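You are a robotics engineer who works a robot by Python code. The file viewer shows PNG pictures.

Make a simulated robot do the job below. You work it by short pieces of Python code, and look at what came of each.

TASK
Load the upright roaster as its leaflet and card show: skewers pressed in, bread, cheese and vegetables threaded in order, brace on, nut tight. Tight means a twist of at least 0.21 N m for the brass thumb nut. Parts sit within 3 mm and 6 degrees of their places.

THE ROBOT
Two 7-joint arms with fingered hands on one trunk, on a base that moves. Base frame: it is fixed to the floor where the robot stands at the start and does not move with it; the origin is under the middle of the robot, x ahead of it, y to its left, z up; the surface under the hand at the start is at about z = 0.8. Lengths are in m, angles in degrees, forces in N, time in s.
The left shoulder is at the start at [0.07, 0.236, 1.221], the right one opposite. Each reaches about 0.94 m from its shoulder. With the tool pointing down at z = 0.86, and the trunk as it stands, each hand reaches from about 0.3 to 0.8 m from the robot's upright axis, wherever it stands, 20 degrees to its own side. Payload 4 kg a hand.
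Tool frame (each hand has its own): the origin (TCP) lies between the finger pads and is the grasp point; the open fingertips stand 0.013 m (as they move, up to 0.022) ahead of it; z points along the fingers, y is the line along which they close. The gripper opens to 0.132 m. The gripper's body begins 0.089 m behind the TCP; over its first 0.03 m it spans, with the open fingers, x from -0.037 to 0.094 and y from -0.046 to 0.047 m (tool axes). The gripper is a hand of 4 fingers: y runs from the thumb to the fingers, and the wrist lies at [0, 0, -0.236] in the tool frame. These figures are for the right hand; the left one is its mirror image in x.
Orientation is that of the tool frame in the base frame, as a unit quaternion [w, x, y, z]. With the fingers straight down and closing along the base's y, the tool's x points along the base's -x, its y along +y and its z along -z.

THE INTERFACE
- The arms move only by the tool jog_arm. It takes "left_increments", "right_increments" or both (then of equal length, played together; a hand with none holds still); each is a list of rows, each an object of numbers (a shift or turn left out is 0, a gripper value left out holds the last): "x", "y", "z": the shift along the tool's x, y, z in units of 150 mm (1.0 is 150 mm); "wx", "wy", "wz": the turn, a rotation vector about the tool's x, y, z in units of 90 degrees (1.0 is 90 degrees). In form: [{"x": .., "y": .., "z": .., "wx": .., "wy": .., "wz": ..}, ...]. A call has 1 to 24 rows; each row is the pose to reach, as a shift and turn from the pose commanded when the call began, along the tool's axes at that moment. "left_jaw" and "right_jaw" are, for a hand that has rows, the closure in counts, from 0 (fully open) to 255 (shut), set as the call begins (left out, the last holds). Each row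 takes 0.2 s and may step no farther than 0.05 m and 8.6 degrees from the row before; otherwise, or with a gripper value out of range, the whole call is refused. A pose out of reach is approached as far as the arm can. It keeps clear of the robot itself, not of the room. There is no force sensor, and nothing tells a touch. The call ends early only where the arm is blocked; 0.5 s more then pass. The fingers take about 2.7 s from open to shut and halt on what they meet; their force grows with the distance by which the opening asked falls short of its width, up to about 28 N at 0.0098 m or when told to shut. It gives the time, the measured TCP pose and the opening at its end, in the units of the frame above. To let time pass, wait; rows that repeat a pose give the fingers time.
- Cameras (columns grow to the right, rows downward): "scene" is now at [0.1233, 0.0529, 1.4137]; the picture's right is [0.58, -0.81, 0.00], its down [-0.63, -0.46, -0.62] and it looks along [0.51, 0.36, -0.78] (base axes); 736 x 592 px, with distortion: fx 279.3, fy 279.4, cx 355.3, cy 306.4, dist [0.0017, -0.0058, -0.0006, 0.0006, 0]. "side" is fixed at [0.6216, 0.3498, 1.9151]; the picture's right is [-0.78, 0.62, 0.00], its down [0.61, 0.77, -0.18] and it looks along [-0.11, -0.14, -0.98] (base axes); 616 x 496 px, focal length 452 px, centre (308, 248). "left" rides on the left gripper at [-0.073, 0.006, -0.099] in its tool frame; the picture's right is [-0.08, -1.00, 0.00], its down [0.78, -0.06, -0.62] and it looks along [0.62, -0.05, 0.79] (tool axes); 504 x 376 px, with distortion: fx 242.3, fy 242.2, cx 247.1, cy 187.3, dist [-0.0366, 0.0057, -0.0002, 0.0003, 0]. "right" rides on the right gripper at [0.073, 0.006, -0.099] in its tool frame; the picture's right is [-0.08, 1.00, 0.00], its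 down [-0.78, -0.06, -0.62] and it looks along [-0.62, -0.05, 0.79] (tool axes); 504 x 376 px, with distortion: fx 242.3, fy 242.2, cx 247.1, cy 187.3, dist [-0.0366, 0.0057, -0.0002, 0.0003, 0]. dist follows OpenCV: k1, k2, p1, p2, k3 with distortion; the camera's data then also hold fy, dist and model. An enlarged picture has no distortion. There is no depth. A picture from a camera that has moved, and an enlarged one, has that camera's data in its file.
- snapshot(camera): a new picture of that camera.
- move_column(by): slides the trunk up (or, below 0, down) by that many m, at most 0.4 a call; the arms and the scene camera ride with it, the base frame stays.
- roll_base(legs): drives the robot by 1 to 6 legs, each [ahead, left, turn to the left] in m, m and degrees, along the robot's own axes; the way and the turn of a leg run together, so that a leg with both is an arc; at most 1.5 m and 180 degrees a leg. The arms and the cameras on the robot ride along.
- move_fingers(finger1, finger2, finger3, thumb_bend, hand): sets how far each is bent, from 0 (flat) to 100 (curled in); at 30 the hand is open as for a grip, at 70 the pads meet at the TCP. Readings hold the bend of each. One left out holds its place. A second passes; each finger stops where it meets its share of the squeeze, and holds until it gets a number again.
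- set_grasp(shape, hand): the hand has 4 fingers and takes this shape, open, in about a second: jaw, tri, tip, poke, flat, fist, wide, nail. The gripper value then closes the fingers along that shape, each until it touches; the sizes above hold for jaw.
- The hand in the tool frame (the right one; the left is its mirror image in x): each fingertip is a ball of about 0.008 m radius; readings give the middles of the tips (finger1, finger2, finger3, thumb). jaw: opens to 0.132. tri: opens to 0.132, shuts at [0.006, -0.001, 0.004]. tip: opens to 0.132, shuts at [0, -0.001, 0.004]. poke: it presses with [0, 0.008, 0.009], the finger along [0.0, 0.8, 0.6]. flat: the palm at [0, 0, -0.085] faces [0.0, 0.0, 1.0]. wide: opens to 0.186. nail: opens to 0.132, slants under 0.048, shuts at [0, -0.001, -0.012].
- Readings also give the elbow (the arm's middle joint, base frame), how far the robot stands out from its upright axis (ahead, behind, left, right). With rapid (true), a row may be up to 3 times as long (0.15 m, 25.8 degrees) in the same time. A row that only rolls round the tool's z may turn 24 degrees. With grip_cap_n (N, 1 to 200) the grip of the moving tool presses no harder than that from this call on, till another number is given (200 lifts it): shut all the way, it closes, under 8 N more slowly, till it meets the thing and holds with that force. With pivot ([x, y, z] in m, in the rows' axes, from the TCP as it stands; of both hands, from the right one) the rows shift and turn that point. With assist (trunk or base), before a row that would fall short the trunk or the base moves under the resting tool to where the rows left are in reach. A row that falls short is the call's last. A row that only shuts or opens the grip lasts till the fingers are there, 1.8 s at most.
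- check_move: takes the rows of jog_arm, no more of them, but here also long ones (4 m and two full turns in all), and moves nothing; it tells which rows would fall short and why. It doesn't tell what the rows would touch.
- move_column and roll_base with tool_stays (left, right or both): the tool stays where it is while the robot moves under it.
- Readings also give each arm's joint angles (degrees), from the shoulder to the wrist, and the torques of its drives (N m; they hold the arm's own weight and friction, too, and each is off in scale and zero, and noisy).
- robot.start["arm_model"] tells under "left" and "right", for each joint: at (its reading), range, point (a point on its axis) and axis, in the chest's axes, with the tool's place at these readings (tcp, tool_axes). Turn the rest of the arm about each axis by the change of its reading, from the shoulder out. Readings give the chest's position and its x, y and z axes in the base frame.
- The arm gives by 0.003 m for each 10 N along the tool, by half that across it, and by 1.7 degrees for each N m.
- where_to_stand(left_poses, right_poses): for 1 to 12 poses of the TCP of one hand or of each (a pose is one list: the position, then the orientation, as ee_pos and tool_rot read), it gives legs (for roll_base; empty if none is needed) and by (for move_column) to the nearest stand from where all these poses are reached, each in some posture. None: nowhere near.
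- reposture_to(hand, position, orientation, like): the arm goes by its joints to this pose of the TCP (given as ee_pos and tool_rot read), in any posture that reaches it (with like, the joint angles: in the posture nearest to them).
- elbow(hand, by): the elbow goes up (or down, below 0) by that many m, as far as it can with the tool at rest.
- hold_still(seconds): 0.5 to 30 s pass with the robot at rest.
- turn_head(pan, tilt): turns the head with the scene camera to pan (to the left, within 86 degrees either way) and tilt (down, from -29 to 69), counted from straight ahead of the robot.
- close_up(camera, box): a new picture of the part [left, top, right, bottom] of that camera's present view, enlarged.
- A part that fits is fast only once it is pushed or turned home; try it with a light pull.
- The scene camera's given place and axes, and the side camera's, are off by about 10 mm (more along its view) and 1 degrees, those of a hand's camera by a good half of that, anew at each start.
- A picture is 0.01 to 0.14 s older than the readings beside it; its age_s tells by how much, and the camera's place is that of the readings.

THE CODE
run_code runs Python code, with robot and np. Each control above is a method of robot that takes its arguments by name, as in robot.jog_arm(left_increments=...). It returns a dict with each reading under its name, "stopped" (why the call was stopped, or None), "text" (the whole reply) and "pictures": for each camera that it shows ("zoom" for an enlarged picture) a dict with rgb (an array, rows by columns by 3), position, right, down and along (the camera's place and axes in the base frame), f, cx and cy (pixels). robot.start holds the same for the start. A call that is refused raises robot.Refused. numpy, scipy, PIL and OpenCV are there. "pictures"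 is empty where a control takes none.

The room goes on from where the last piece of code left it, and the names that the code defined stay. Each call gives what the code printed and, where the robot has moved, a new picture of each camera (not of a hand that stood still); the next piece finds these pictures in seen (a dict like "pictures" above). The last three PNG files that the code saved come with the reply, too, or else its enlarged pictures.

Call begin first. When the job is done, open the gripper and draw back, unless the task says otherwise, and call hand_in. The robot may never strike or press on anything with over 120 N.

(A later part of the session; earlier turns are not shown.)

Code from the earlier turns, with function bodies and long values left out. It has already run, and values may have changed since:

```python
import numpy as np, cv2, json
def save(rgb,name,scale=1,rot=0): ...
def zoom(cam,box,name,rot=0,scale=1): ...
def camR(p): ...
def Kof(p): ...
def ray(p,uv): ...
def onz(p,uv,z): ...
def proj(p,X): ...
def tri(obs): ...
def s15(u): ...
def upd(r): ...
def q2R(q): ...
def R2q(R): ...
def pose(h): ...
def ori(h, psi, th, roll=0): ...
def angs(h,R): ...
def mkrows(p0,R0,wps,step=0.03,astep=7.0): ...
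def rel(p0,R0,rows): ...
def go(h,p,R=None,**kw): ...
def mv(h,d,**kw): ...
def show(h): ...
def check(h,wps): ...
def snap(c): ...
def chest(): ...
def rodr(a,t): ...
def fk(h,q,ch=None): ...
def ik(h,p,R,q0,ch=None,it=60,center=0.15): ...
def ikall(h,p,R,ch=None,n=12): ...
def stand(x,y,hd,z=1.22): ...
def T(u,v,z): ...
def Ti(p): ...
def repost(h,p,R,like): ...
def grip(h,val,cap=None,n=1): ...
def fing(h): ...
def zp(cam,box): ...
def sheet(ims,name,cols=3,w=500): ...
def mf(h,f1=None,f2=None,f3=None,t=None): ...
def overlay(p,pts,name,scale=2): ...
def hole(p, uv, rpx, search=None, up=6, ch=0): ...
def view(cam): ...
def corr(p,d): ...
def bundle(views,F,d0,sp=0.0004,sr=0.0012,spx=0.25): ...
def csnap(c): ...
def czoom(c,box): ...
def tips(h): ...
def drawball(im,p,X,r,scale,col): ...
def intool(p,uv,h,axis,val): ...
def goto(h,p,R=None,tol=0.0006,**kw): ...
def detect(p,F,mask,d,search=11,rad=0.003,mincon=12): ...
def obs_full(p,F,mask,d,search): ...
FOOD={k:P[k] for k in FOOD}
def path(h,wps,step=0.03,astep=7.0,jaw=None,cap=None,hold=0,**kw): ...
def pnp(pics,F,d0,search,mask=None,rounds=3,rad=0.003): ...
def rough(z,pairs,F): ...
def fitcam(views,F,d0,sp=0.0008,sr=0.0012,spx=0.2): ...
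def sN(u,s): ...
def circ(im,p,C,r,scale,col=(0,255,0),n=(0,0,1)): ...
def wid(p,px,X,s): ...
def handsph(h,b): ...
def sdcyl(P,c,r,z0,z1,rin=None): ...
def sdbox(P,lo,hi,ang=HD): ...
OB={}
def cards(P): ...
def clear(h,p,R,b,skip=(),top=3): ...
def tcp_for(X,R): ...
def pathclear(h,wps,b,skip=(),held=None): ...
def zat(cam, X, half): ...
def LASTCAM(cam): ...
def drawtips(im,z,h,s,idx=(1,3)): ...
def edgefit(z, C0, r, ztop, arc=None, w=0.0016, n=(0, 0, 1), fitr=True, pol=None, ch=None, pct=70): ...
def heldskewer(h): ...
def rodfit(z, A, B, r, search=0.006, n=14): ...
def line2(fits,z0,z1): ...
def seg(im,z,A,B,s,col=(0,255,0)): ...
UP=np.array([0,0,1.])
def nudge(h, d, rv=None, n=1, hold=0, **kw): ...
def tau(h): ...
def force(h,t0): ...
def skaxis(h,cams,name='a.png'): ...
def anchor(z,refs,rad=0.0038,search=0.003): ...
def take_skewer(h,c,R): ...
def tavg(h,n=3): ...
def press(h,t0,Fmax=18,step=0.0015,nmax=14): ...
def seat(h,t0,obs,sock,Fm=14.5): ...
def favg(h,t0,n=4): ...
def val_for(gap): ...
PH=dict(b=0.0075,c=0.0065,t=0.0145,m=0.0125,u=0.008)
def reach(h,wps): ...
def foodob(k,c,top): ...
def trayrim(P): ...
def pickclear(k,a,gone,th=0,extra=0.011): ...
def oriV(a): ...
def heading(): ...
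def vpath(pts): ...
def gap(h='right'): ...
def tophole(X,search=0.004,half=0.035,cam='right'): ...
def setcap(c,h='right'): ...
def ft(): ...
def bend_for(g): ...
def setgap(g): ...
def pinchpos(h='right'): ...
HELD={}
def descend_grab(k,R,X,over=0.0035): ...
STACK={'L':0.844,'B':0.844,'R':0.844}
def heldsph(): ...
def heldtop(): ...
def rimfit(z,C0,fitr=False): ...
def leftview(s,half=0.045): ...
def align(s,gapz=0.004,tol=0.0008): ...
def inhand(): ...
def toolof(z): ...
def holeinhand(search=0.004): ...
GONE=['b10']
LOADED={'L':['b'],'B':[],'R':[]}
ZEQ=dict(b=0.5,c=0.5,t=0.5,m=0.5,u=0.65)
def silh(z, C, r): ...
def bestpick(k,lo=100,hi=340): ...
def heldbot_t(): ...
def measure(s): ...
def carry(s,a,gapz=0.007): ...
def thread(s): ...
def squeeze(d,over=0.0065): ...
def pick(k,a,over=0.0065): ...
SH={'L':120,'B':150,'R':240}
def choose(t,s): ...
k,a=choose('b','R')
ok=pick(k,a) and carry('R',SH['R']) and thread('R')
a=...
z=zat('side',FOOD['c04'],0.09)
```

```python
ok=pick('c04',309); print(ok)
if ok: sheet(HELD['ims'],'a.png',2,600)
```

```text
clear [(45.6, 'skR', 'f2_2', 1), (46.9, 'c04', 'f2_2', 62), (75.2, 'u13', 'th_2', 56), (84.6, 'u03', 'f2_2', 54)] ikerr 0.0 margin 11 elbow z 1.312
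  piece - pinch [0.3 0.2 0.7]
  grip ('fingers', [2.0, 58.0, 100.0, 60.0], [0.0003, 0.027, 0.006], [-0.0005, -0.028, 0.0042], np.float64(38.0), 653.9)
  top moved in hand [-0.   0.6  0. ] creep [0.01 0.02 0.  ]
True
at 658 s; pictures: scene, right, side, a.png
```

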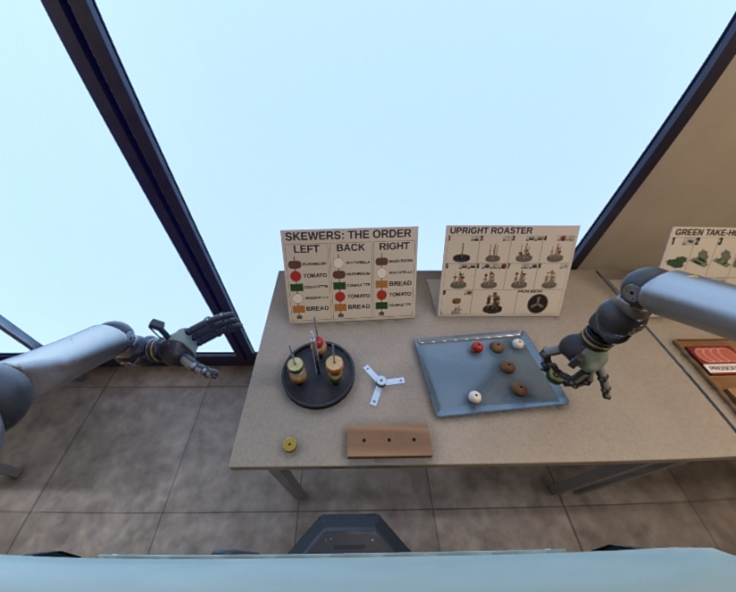

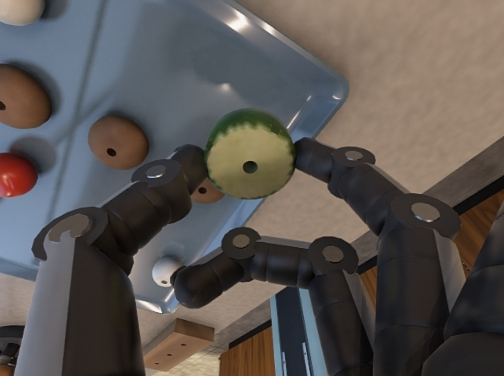

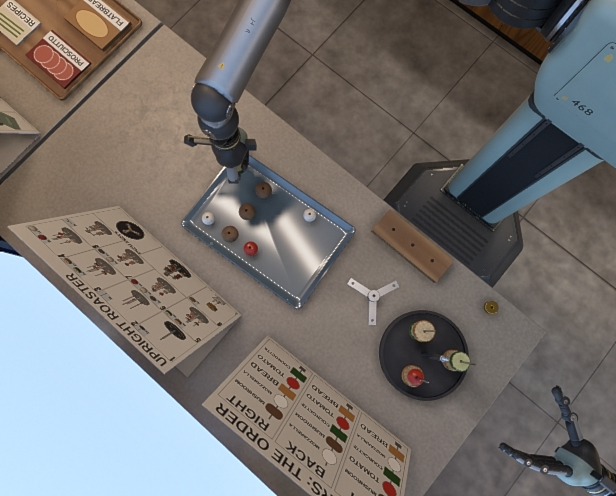

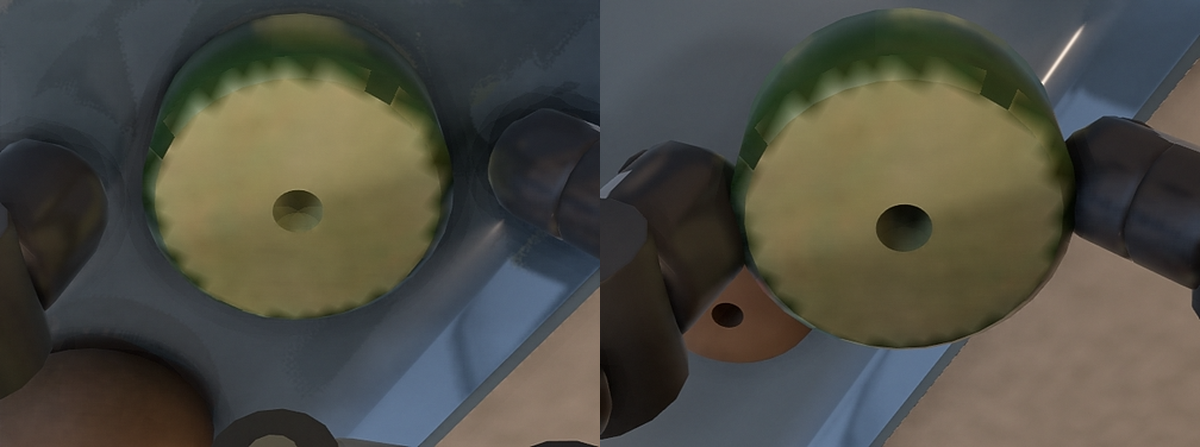

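```python
ok=carry('B',SH['B']) and thread('B'); print(ok, LOADED, STACK)
```

```text
clear [(19.8, 'skB', 'held', 73), (34.3, 'post', 'held', 73), (59.3, 'u03', 'held', 0), (63.2, 'skR', 'held', 62)] ikerr 0.0 margin 5 elbow z 1.318
  offset [0.1 0.5] anchor [-0.8  0.3] (69, 0.106) gap 7.0
  offset [ 0.4 -0.4] anchor [-0.1 -0.2] (68, 0.1) gap 4.8
  in [-0. -0.] [-0.1  0.2  0.1]
  in [-0. -0.] [ 0.2  0.6 -1.3]
  in [0. 0.] [0.  0.1 0.2]
  lowered to 0.9209 slide mm 10 [ 0.3 -0.1  0.4]
True {'L': ['b', 'm', 'c'], 'B': ['b', 't', 'c'], 'R': ['c', 't', 'b']} {'L': 0.908, 'B': 0.912, 'R': 0.912}
at 677 s; pictures: scene, right, side, a.png
```

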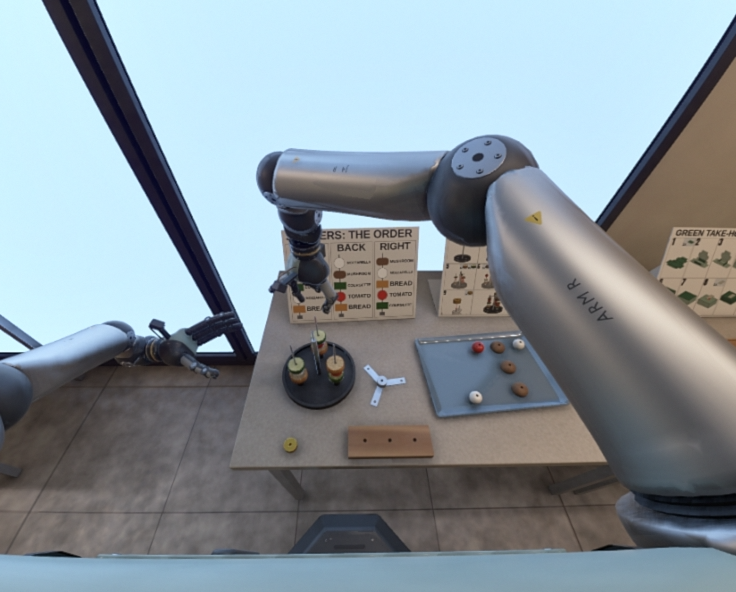

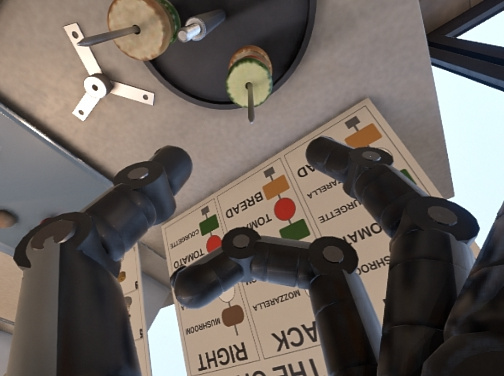

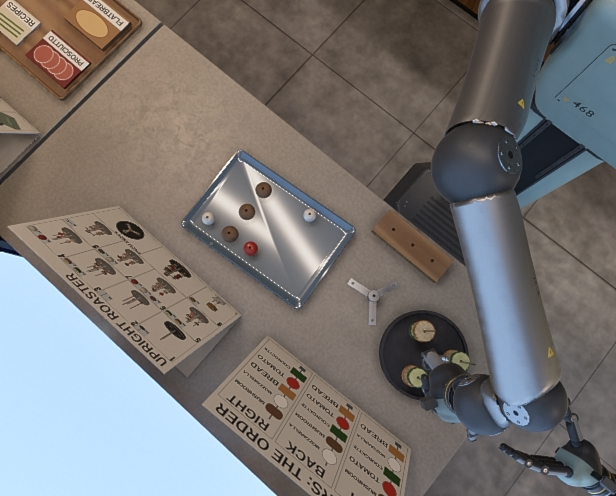

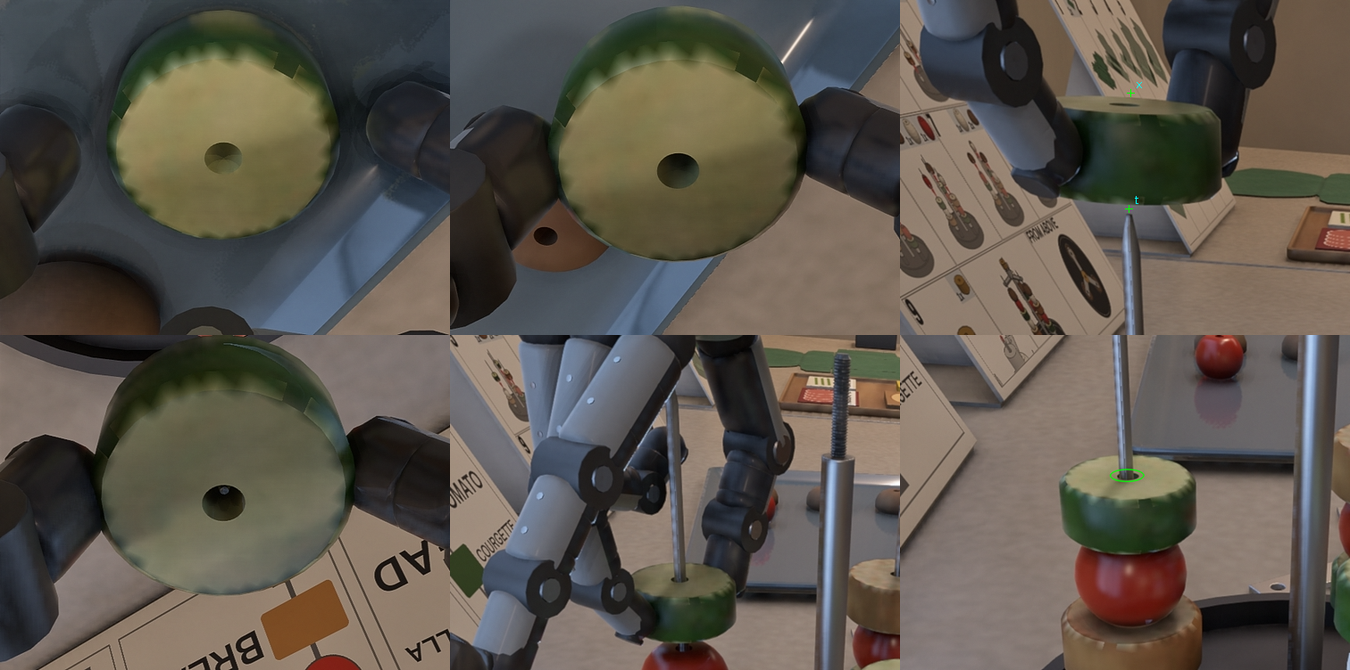

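```python
k,a=choose('t','L'); print(k,a)
ok=pick(k,a) and carry('L',SH['L']) and thread('L'); print(ok, LOADED, STACK)
```

```text
choice [(11.9, 't22', 135), (10.9, 't22', 130), (13.1, 't22', 140)]
t22 135
clear [(38.0, 'skB', 'f2_2', 2), (42.0, 't22', 'f2_2', 55), (69.9, 'post', 'f1_2', 14), (87.9, 'skR', 'f1_2', 18)] ikerr 0.0 margin 11 elbow z 1.307
  piece - pinch [-0.2 -1.2 -1.7]
  piece - pinch [-0.2 -0.7 -0.9]
  grip ('fingers', [2.0, 60.0, 100.0, 61.0], [0.0002, 0.0244, 0.0063], [0.0003, -0.0235, 0.0037], np.float64(30.9), 687.7)
piece creeps [-0.0003  0.0011 -0.0091] [-0.0012  0.0013 -0.0091]
False {'L': ['b', 'm', 'c'], 'B': ['b', 't', 'c'], 'R': ['c', 't', 'b']} {'L': 0.908, 'B': 0.912, 'R': 0.912}
at 691 s; pictures: scene, right, side, a.png
```

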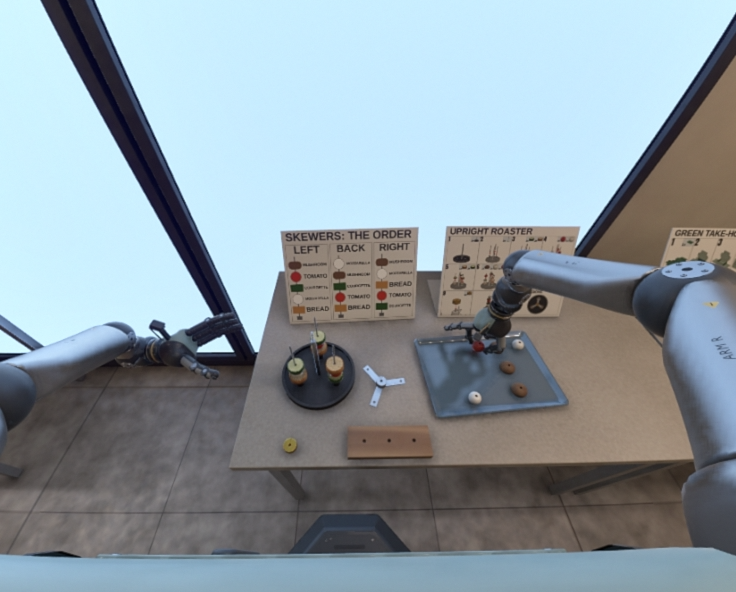

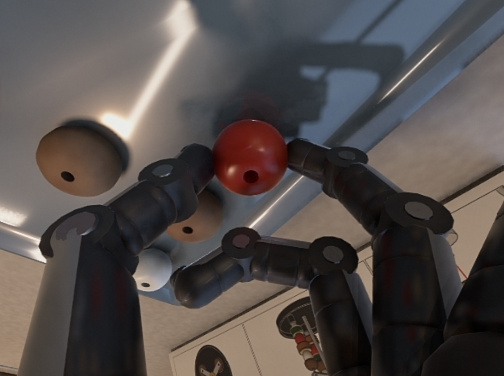

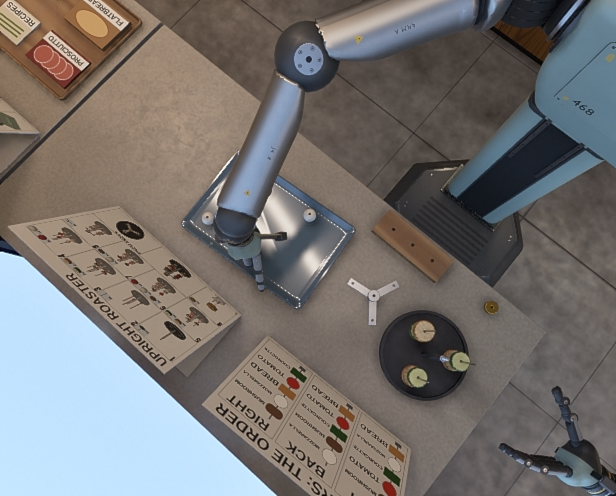

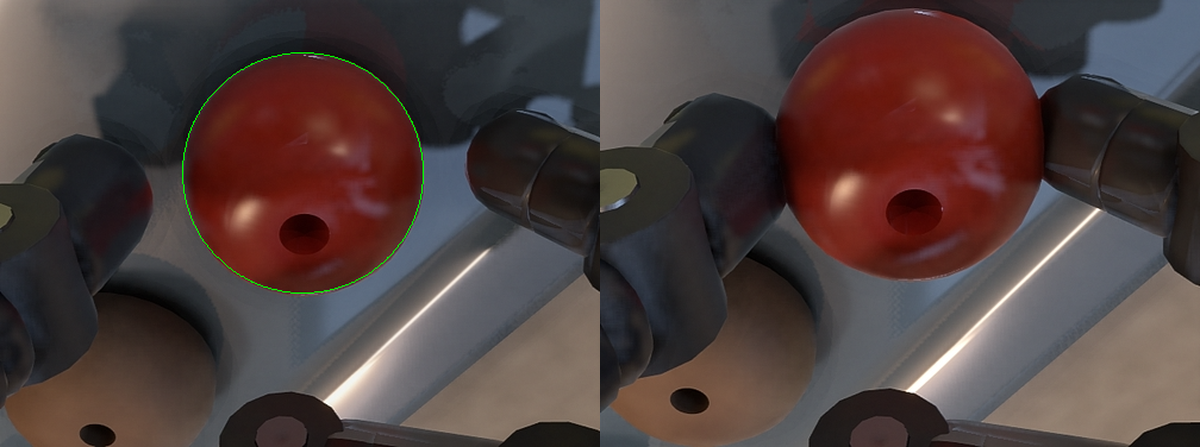

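```python
ims=[]
for i in range(4):
    upd(robot.hold_still(seconds=1.0)); z,Xt,Xw=holeinhand(0.006)
    pt,Rt=toolof(z); C=pt+Rt@(HELD['top']+[0,0,0.015]); u,ab,e=silh(z,C,0.018)
    o,v=ray(z,u); ot,vt=Rt.T@(o-pt),Rt.T@v; Ct=ot+vt*(HELD['top'][2]+0.015-ot[2])/vt[2]
    print(np.round(Xt*1e3,2),np.round(Ct*1e3,2),e,ft()); ims.append(z['rgb'])
print(HELD['top'],ZEQ,PH)
sheet(ims,'a.png',2,500)
```

```text
[-0.28  1.1  -9.09] [0.28 0.79 5.91] 0.3611065521306515 ('fingers', [2.0, 60.0, 100.0, 61.0], [0.0002, 0.0244, 0.0063], [0.0003, -0.0235, 0.0037], np.float64(30.9), 691.9)
[-0.28  1.1  -9.09] [0.28 0.79 5.91] 0.44853984040980494 ('fingers', [2.0, 60.0, 100.0, 61.0], [0.0002, 0.0244, 0.0063], [0.0003, -0.0235, 0.0037], np.float64(30.9), 692.9)
[-1.4   1.13 -9.09] [0.28 0.77 5.91] 0.3433336982710797 ('fingers', [2.0, 60.0, 100.0, 61.0], [0.0002, 0.0244, 0.0063], [0.0003, -0.0235, 0.0037], np.float64(30.9), 693.9)
[-0.28  1.1  -9.09] [0.29 0.78 5.91] 0.389302620766624 ('fingers', [2.0, 60.0, 100.0, 61.0], [0.0002, 0.0244, 0.0063], [0.0003, -0.0235, 0.0037], np.float64(30.9), 694.9)
[ 0.0001  0.     -0.0091] {'b': 0.5, 'c': 0.5, 't': 0.5, 'm': 0.5, 'u': 0.65} {'b': 0.0075, 'c': 0.0065, 't': 0.0145, 'm': 0.0125, 'u': 0.008}
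at 695 s; pictures: scene, side, a.png
```

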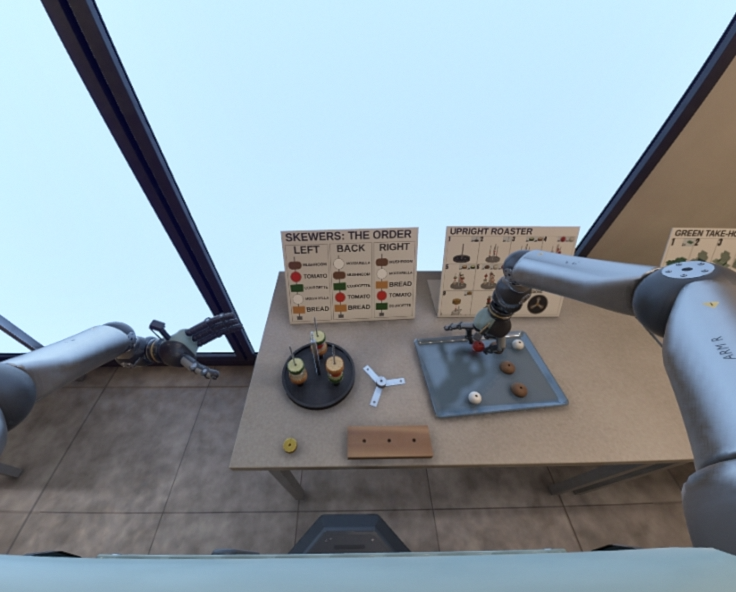

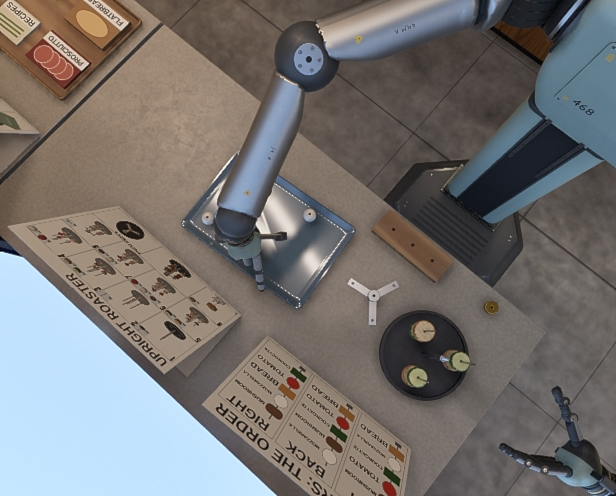

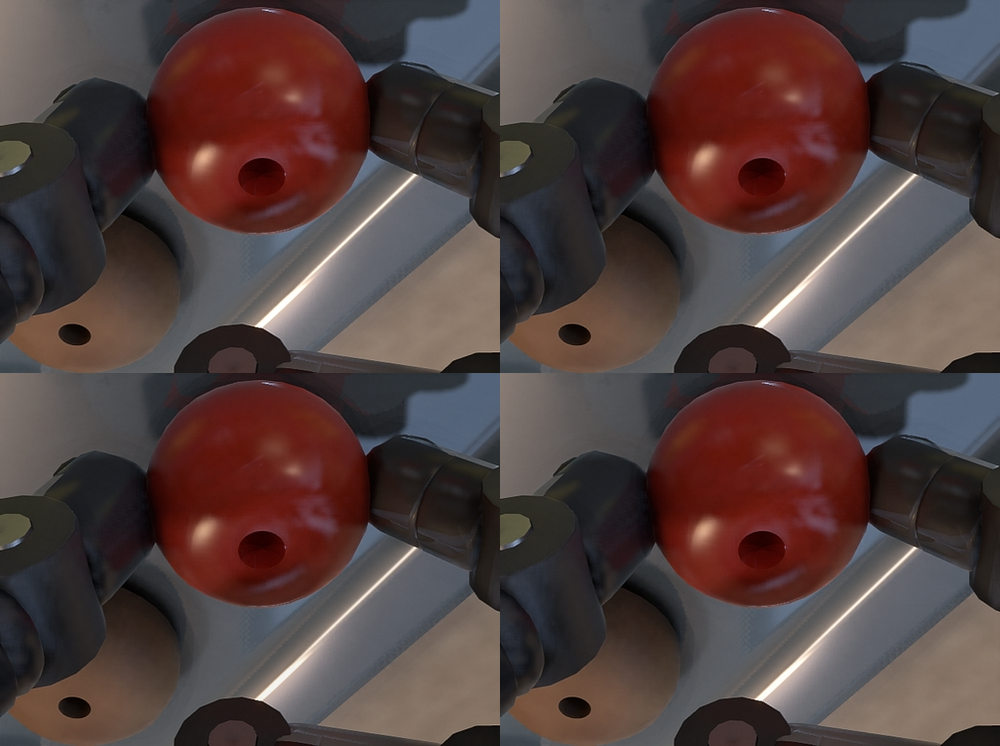

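```python
nudge('right',[0,0,0.052],n=4)
z,Xt,Xw=holeinhand(0.006); print(Xt)
pt,Rt=toolof(z); C=pt+Rt@(HELD['top']+[0,0,0.015]); u,ab,e=silh(z,C,0.018)
o,v=ray(z,u); ot,vt=Rt.T@(o-pt),Rt.T@v; Ct=ot+vt*(HELD['top'][2]+0.015-ot[2])/vt[2]; print(Ct)
HELD['top']=Xt; HELD['tilt']=0.7*(Xt-Ct)[:2]/0.015; print(np.degrees(HELD['tilt'])); HELD['ims']=[z['rgb'],z['rgb']]; OB.pop('t22'); GONE.append('t22')
ok=abs(Xt[0]+0.00028)<0.0006 and carry('L',SH['L']) and thread('L'); print(ok, LOADED, STACK)
```

```text
[-0.0003  0.0011 -0.0091]
[0.0001 0.0009 0.0059]
[-1.1189  0.6995]
clear [(18.4, 'skL', 'held', 62), (30.4, 'post', 'held', 54), (40.6, 'skR', 'held', 49), (65.9, 'u23', 'held', 0)] ikerr 0.0 margin 8 elbow z 1.315
  offset [0.1 1.8] anchor [-0.6  0.2] (69, 0.083) gap 5.4
  offset [-0.   0.6] anchor [-0.1 -1.2] (70, 0.15) gap 5.2
  in [-0. -0.] [ 0.6 -0.4  0.4]
  in [-0.1 -0. ] [ 0.3 -0.1  1.6]
  in [0. 0.] [0.2 0.3 1.1]
  lowered to 0.9317 slide mm 1 [0.4 1.6 0.3]
True {'L': ['b', 'm', 'c', 't'], 'B': ['b', 't', 'c'], 'R': ['c', 't', 'b']} {'L': 0.9380000000000001, 'B': 0.912, 'R': 0.912}
at 713 s; pictures: scene, right, side, a.png
```

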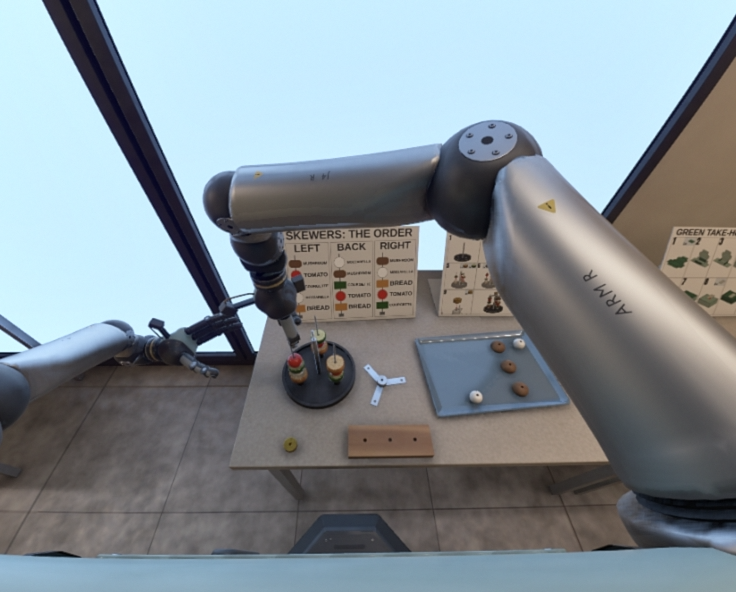

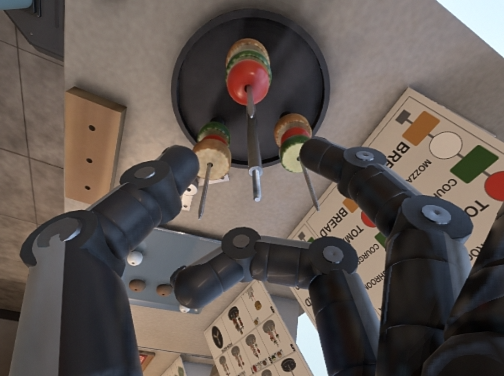

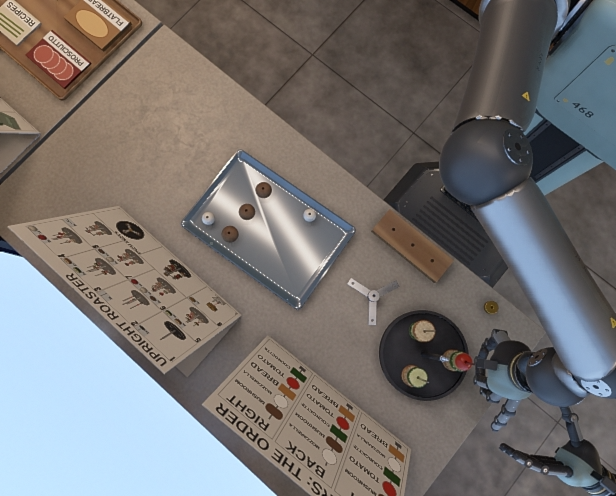

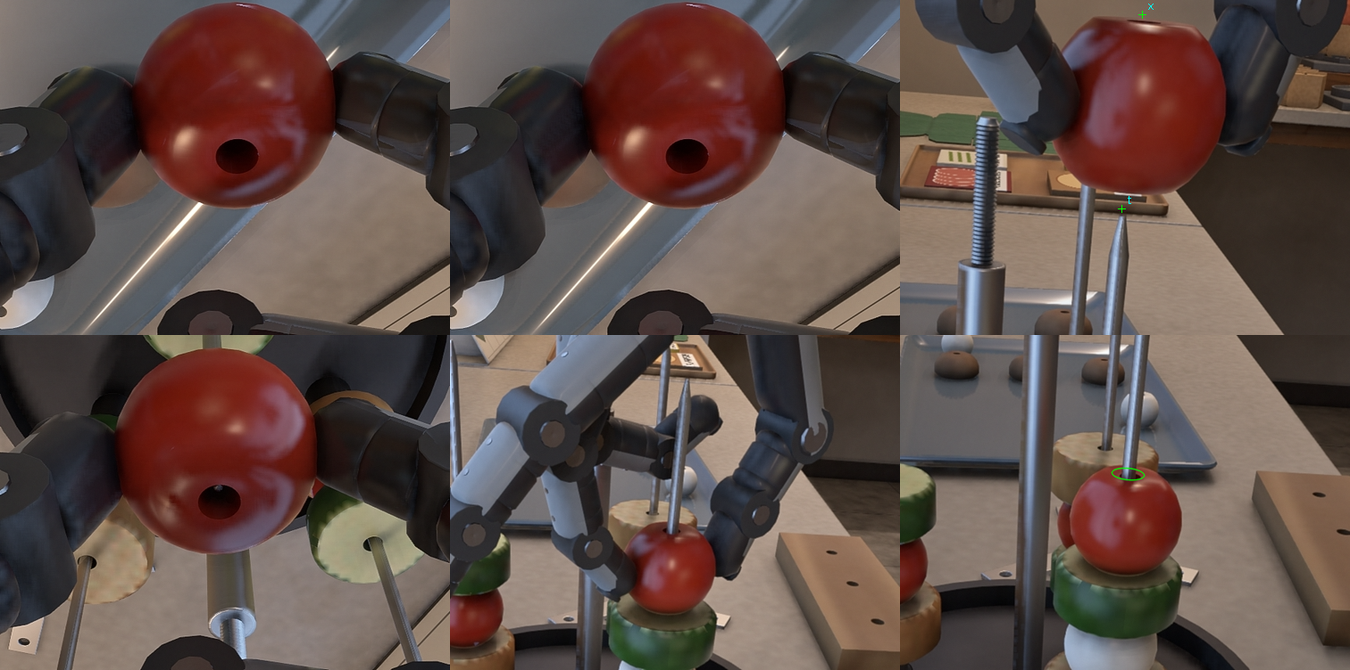

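```python
ims=[]
for kk in ('u03','u13','u23'):
    z=zat('left',FOOD[kk]-UP*0.01,0.04); im=overlay(z,{},None,1)
    for dz in (0,0.008,0.013,0.02): 
        u=proj(z,FOOD[kk]-UP*dz); cv2.line(im,(0,int(u[1])),(60,int(u[1])),(0,255,0),1)
    ims.append(im)
for kk in ('u03','u13','u23'):
    z=zat('scene',FOOD[kk]-UP*0.01,0.04); ims.append(z['rgb'])
sheet(ims,'a.png',3,450)
print({k:np.round(Ti(FOOD[k]),4) for k in FOOD if k not in GONE})
```

```text
{'m01': array([0.4612, 0.0306, 0.83  ]), 'u23': array([ 0.6248, -0.0914,  0.8243]), 'u13': array([ 0.5548, -0.097 ,  0.8241]), 'u03': array([ 0.4848, -0.1026,  0.8237]), 'm24': array([ 0.63  , -0.1573,  0.8304])}
at 713 s; pictures: a.png
```

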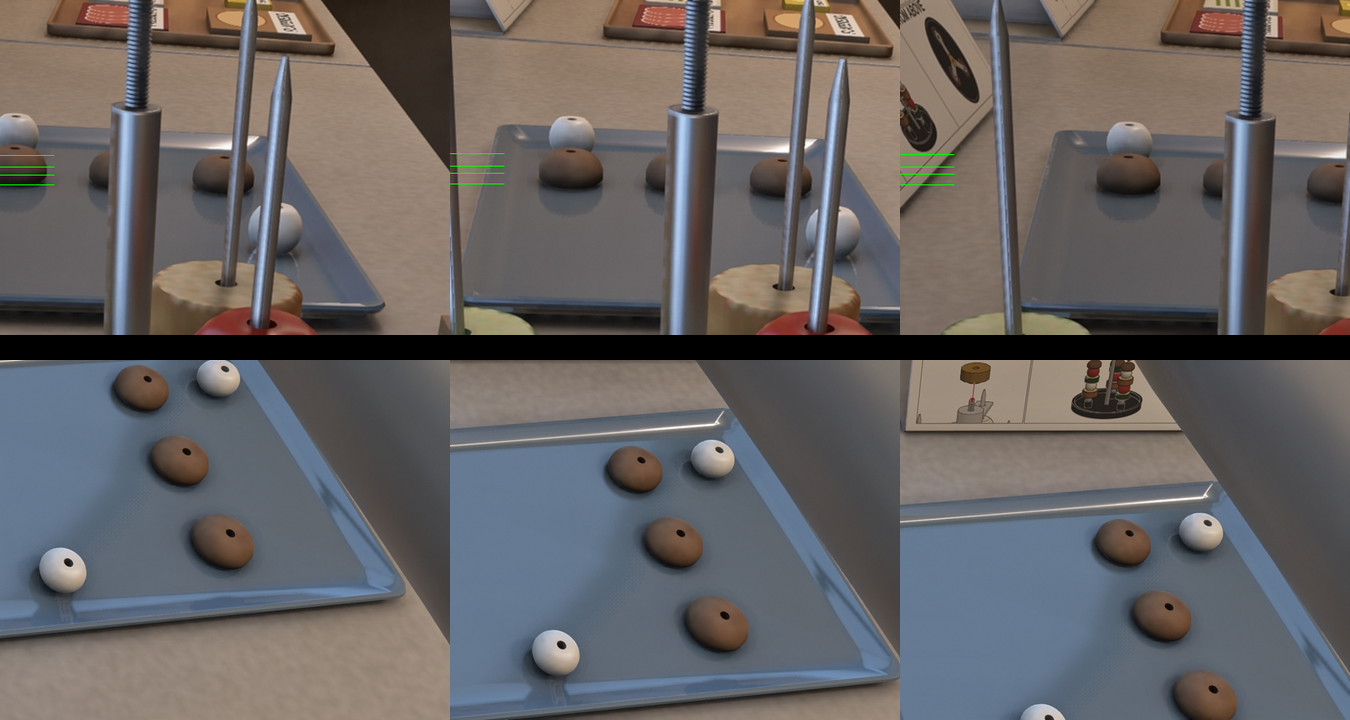

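```python
PH['u']=0.0086
k,a=choose('u','B'); print(k,a)
ok=pick(k,a,over=0.008); print(ok)
if ok: sheet(HELD['ims'],'a.png',2,600)
```

```text
choice [(27.7, 'u13', 150), (11.7, 'u23', 150), (30.9, 'u13', 155)]
u13 150
clear [(27.0, 'post', 'f2_2', 5), (44.8, 'skL', 'f2_2', 0), (46.9, 'u13', 'f2_2', 64), (54.0, 'skR', 'f2_2', 12)] ikerr 0.0 margin 10 elbow z 1.308
  piece - pinch [0.2 0.2 0.1]
  grip ('fingers', [2.0, 58.0, 100.0, 60.0], [-0.0005, 0.0286, 0.0057], [0.0, -0.0265, 0.0034], np.float64(38.1), 723.9)
  top moved in hand [0.5 2.3 0. ] creep [0.02 0.02 0.  ]
  tilt in hand deg [0.3 2.1] fit 0.75
True
at 728 s; pictures: scene, right, side, a.png
```

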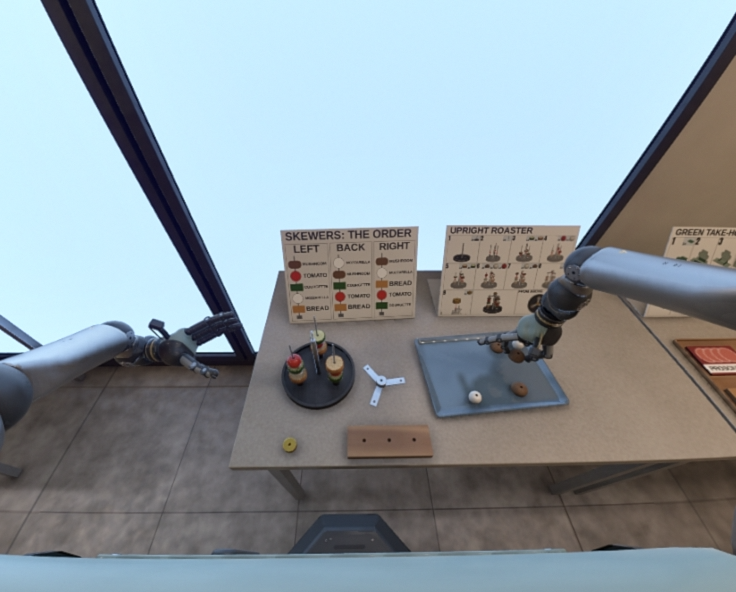

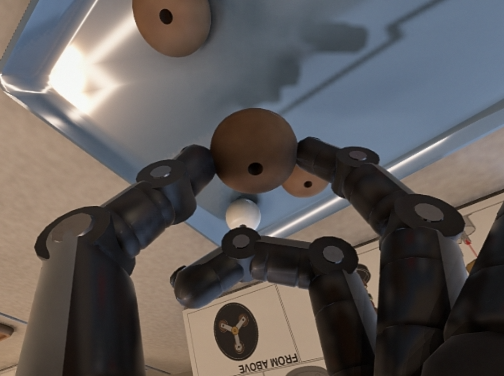

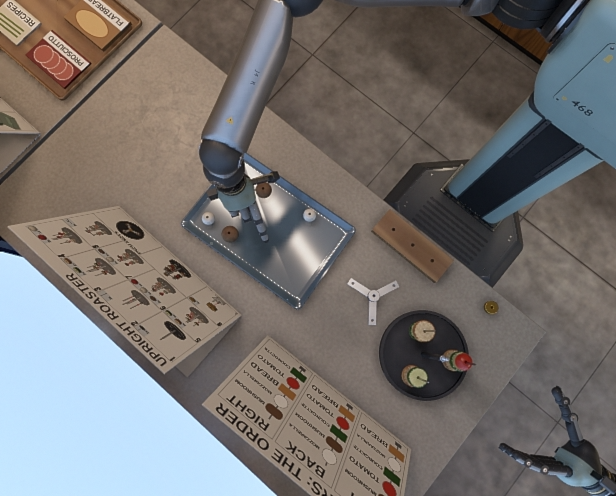

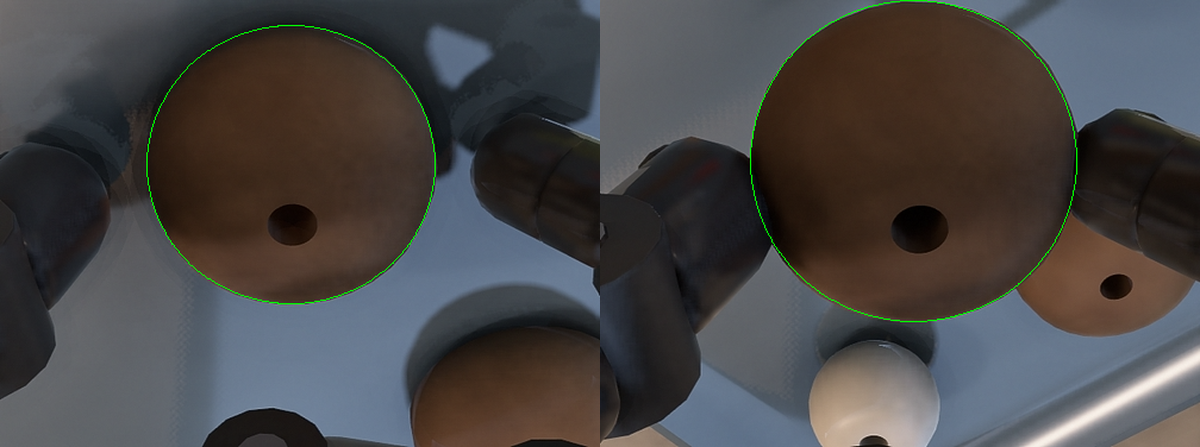

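```python
ok=carry('B',SH['B']) and thread('B'); print(ok, LOADED, STACK)
```

```text
clear [(18.9, 'skB', 'held', 64), (34.6, 'post', 'held', 64), (63.6, 'skR', 'held', 53), (63.7, 'u03', 'held', 0)] ikerr 0.0 margin 8 elbow z 1.318
  offset [-0.2  1.6] anchor [-0.3 -0.2] (65, 0.1) gap 6.7
  offset [1.3 1.4] anchor [-1.  -0.2] (64, 0.184) gap 4.8
  offset [-1.2  0.4] anchor [-1.   0.8] (62, 0.102) gap 4.1
  offset [-0.6  1.4] anchor [-0.2 -0.1] (63, 0.094) gap 4.1
  offset [-0.5 -0.8] anchor [-0.6 -0.9] (62, 0.116) gap 4.4
  offset [-0.4 -0.6] anchor [-0.6 -0.9] (62, 0.09) gap 4.3
  in [ 0. -0.] [ 0.4  0.1 -1.7]
  in [0. 0.] [ 0.4 -0.2 -1.7]
  in [0.1 0.1] [ 0.  -0.2 -1.8]
  lowered to 0.9303 slide mm 1 [0.5 2.1 0.5]
True {'L': ['b', 'm', 'c', 't'], 'B': ['b', 't', 'c', 'u'], 'R': ['c', 't', 'b']} {'L': 0.9380000000000001, 'B': 0.932, 'R': 0.912}
at 748 s; pictures: scene, right, side, a.png
```

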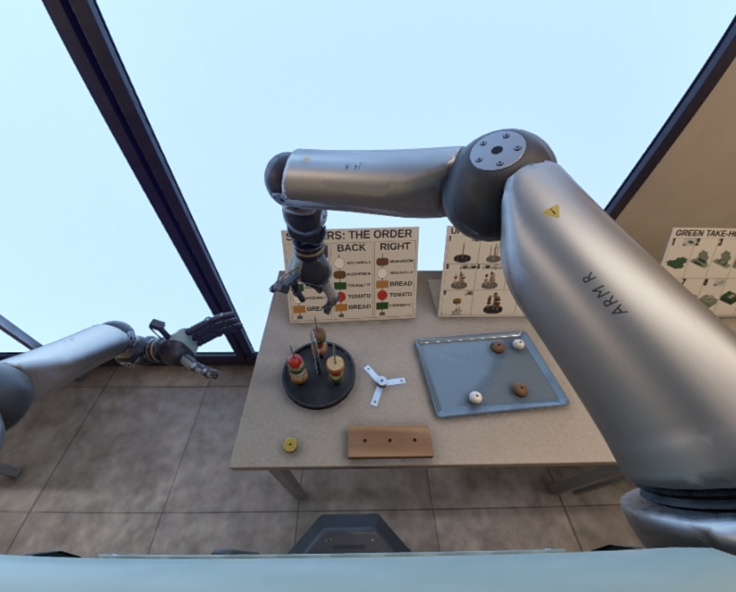

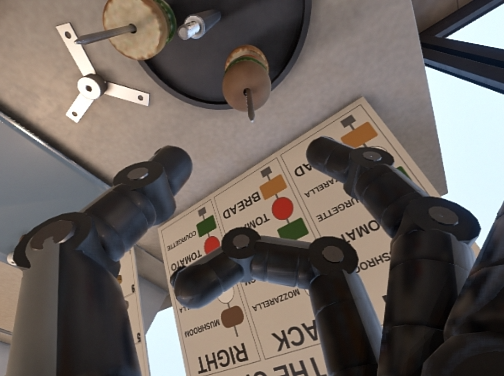

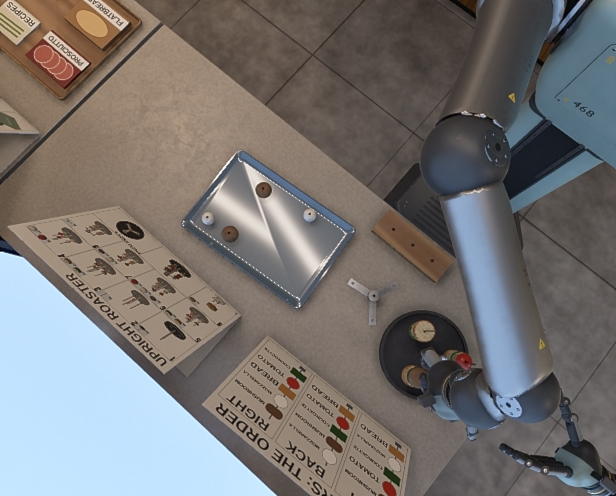

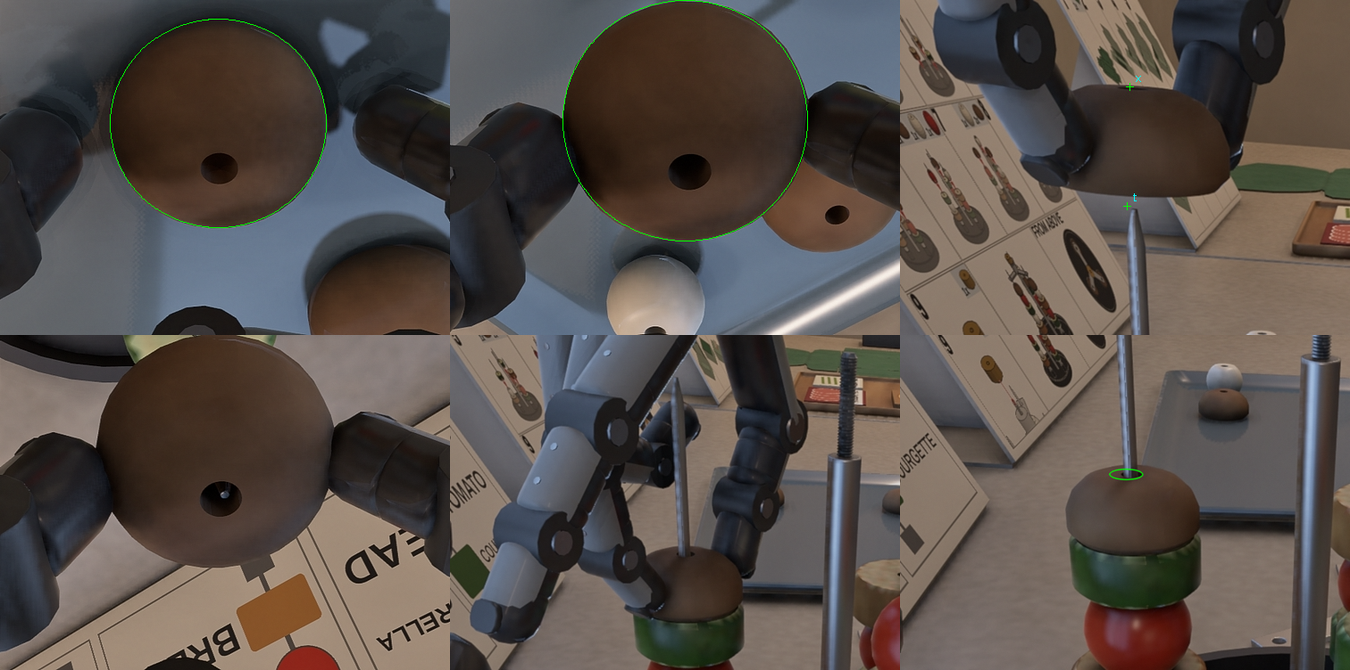

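```python
k,a=choose('m','R'); print(k,a, bestpick('m24')[:5], bestpick('m01')[:5])
ok=pick(k,a) and carry('R',SH['R']) and thread('R'); print(ok, LOADED, STACK)
```

```text
choice [(11.5, 'm01', 195), (12.5, 'm01', 190), (13.9, 'm01', 185)]
m01 195 [(9.6, 130), (9.1, 125), (8.9, 320), (8.8, 315), (8.4, 235)] [(13.9, 185), (13.3, 180), (12.5, 190), (11.5, 195), (11.4, 175)]
clear [(38.6, 'skB', 'f2_2', 1), (42.4, 'm01', 'f2_2', 51), (50.9, 'post', 'f1_2', 11), (62.1, 'skR', 'f1_2', 20)] ikerr 0.0 margin 13 elbow z 1.312
  piece - pinch [ 2.5  1.8 -1.8]
  piece - pinch [-0.5 -0.3 -0.5]
  grip ('fingers', [2.0, 61.0, 100.0, 62.0], [-0.0005, 0.0225, 0.0052], [-0.0001, -0.0226, 0.0037], np.float64(28.1), 757.6)
  top moved in hand [-0.3  0.4  0. ] creep [-0.02  0.01  0.  ]
  tilt in hand deg [-0.5 -0.7] fit 0.33
clear [(17.6, 'skR', 'held', 48), (39.1, 'post', 'held', 48), (64.0, 'trayrim', 'held', 0), (86.6, 'skB', 'held', 48)] ikerr 0.0 margin 9 elbow z 1.319
  offset [ 1.7 -0.6] anchor [-1.6 -0.8] (94, 0.101) gap 7.8
  offset [ 0.3 -0.3] anchor [ 0.1 -0.8] (90, 0.104) gap 5.2
  in [ 0. -0.] [ 0.1 -0.1  0.3]
  in [-0.  0.] [ 0.1 -0.1  0.1]
  in [ 0.  -0.1] [ 0.8 -0.1  1.2]
  lowered to 0.9335 slide mm 1 [ 0.6 -0.1  1. ]
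True {'L': ['b', 'm', 'c', 't'], 'B': ['b', 't', 'c', 'u'], 'R': ['c', 't', 'b', 'm']} {'L': 0.9380000000000001, 'B': 0.932, 'R': 0.9380000000000001}
at 778 s; pictures: scene, right, side, a.png
```

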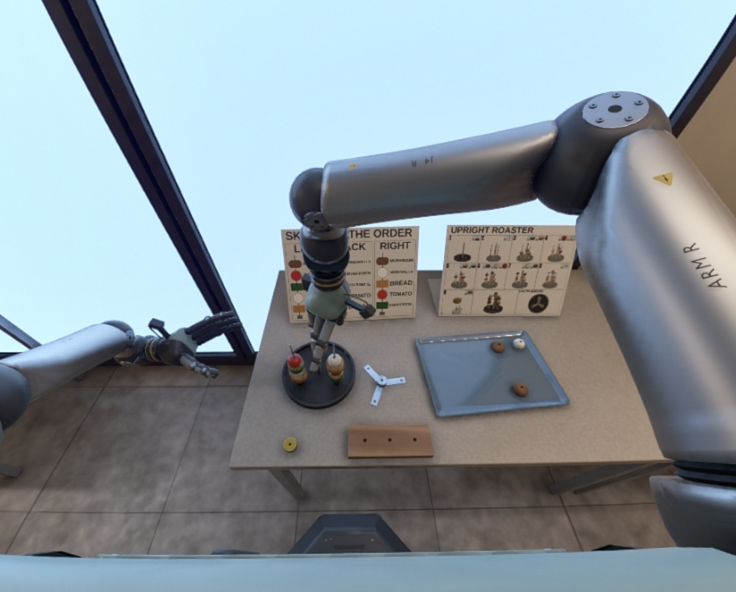

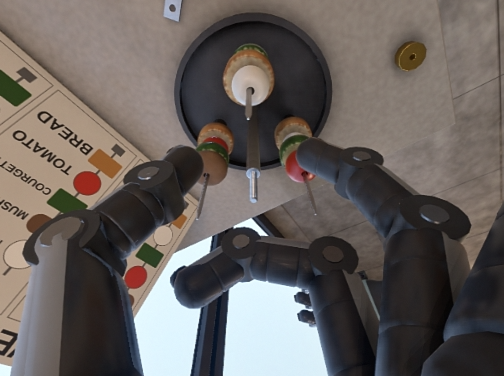

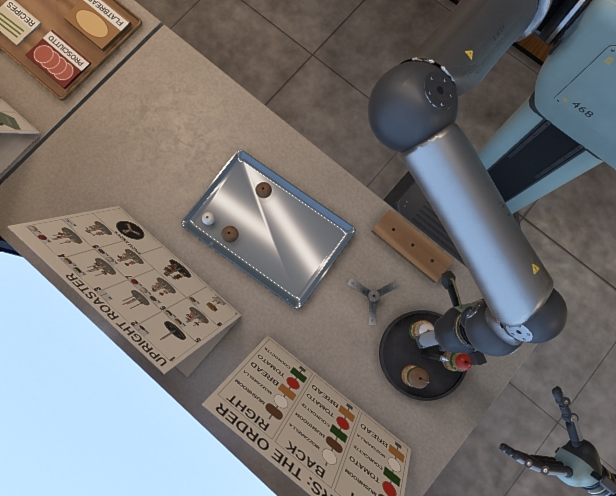

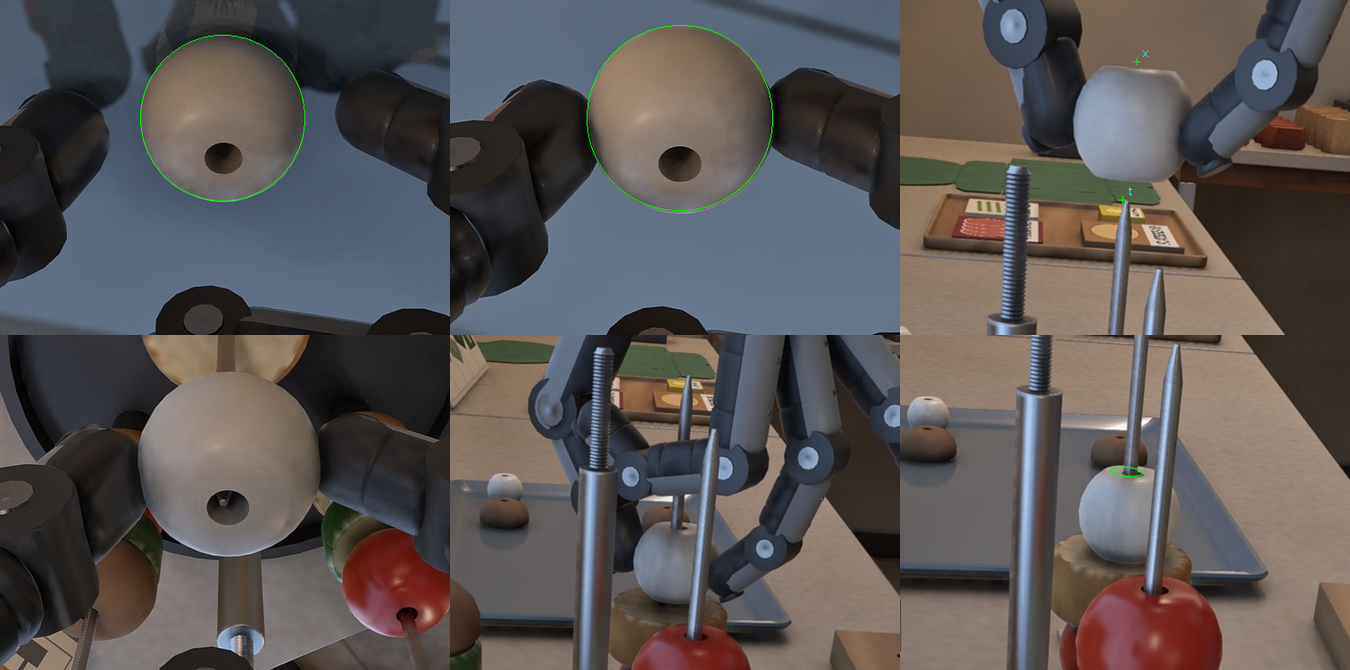

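```python
print([(kk,bestpick(kk)[:4]) for kk in ('u03','u23')])
a=[a for c,a in bestpick('u23',110,200)][0]; print(a)
ok=pick('u23',a,over=0.008) and carry('L',SH['L']) and thread('L'); print(ok, LOADED, STACK)
```

```text
[('u03', [(23.8, 180), (20.9, 175), (19.7, 185), (18.1, 170)]), ('u23', [(11.8, 335), (11.7, 150), (11.1, 215), (10.7, 155)])]
150
clear [(44.5, 'skR', 'f2_2', 2), (46.9, 'm24', 'th_2', 55), (51.7, 'u23', 'th_2', 54), (141.2, 'trayrim', 'f2_2', 41)] ikerr 0.0 margin 13 elbow z 1.297
  piece - pinch [ 0.3  0.4 -1.3]
  piece - pinch [-0.2  0.4  0.4]
  grip ('fingers', [2.0, 59.0, 100.0, 61.0], [0.0, 0.0257, 0.0062], [0.0002, -0.0265, 0.0036], np.float64(35.2), 789.1)
  top moved in hand [0.6 0.6 0. ] creep [0.   0.03 0.  ]
  tilt in hand deg [0.2 0.7] fit 0.66
clear [(19.7, 'skL', 'held', 69), (34.0, 'post', 'held', 61), (45.6, 'skR', 'held', 55), (58.7, 'm24', 'th_2', 0)] ikerr 0.0 margin 8 elbow z 1.305
  offset [-0.2 -0.2] anchor [-0.2  0.1] (65, 0.102) gap 7.3
  offset [-0.7 -0.8] anchor [-0.8 -0.7] (69, 0.102) gap 2.3
  offset [ 0.6 -1.6] anchor [0.  0.6] (67, 0.103) gap 6.3
  offset [-0.8 -0. ] anchor [-0.5  0. ] (67, 0.115) gap 3.2
  in [-0.  0.] [ 0.5 -0.1  3.1]
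  in [0.1 0.1] [0.5 0.2 1.9]
  in [0.  0.1] [ 0.2 -0.2  1.1]
  lowered to 0.9541 slide mm 1 [ 0.1 -0.1  3.5]
True {'L': ['b', 'm', 'c', 't', 'u'], 'B': ['b', 't', 'c', 'u'], 'R': ['c', 't', 'b', 'm']} {'L': 0.9580000000000001, 'B': 0.932, 'R': 0.9380000000000001}
at 810 s; pictures: scene, right, side, a.png
```

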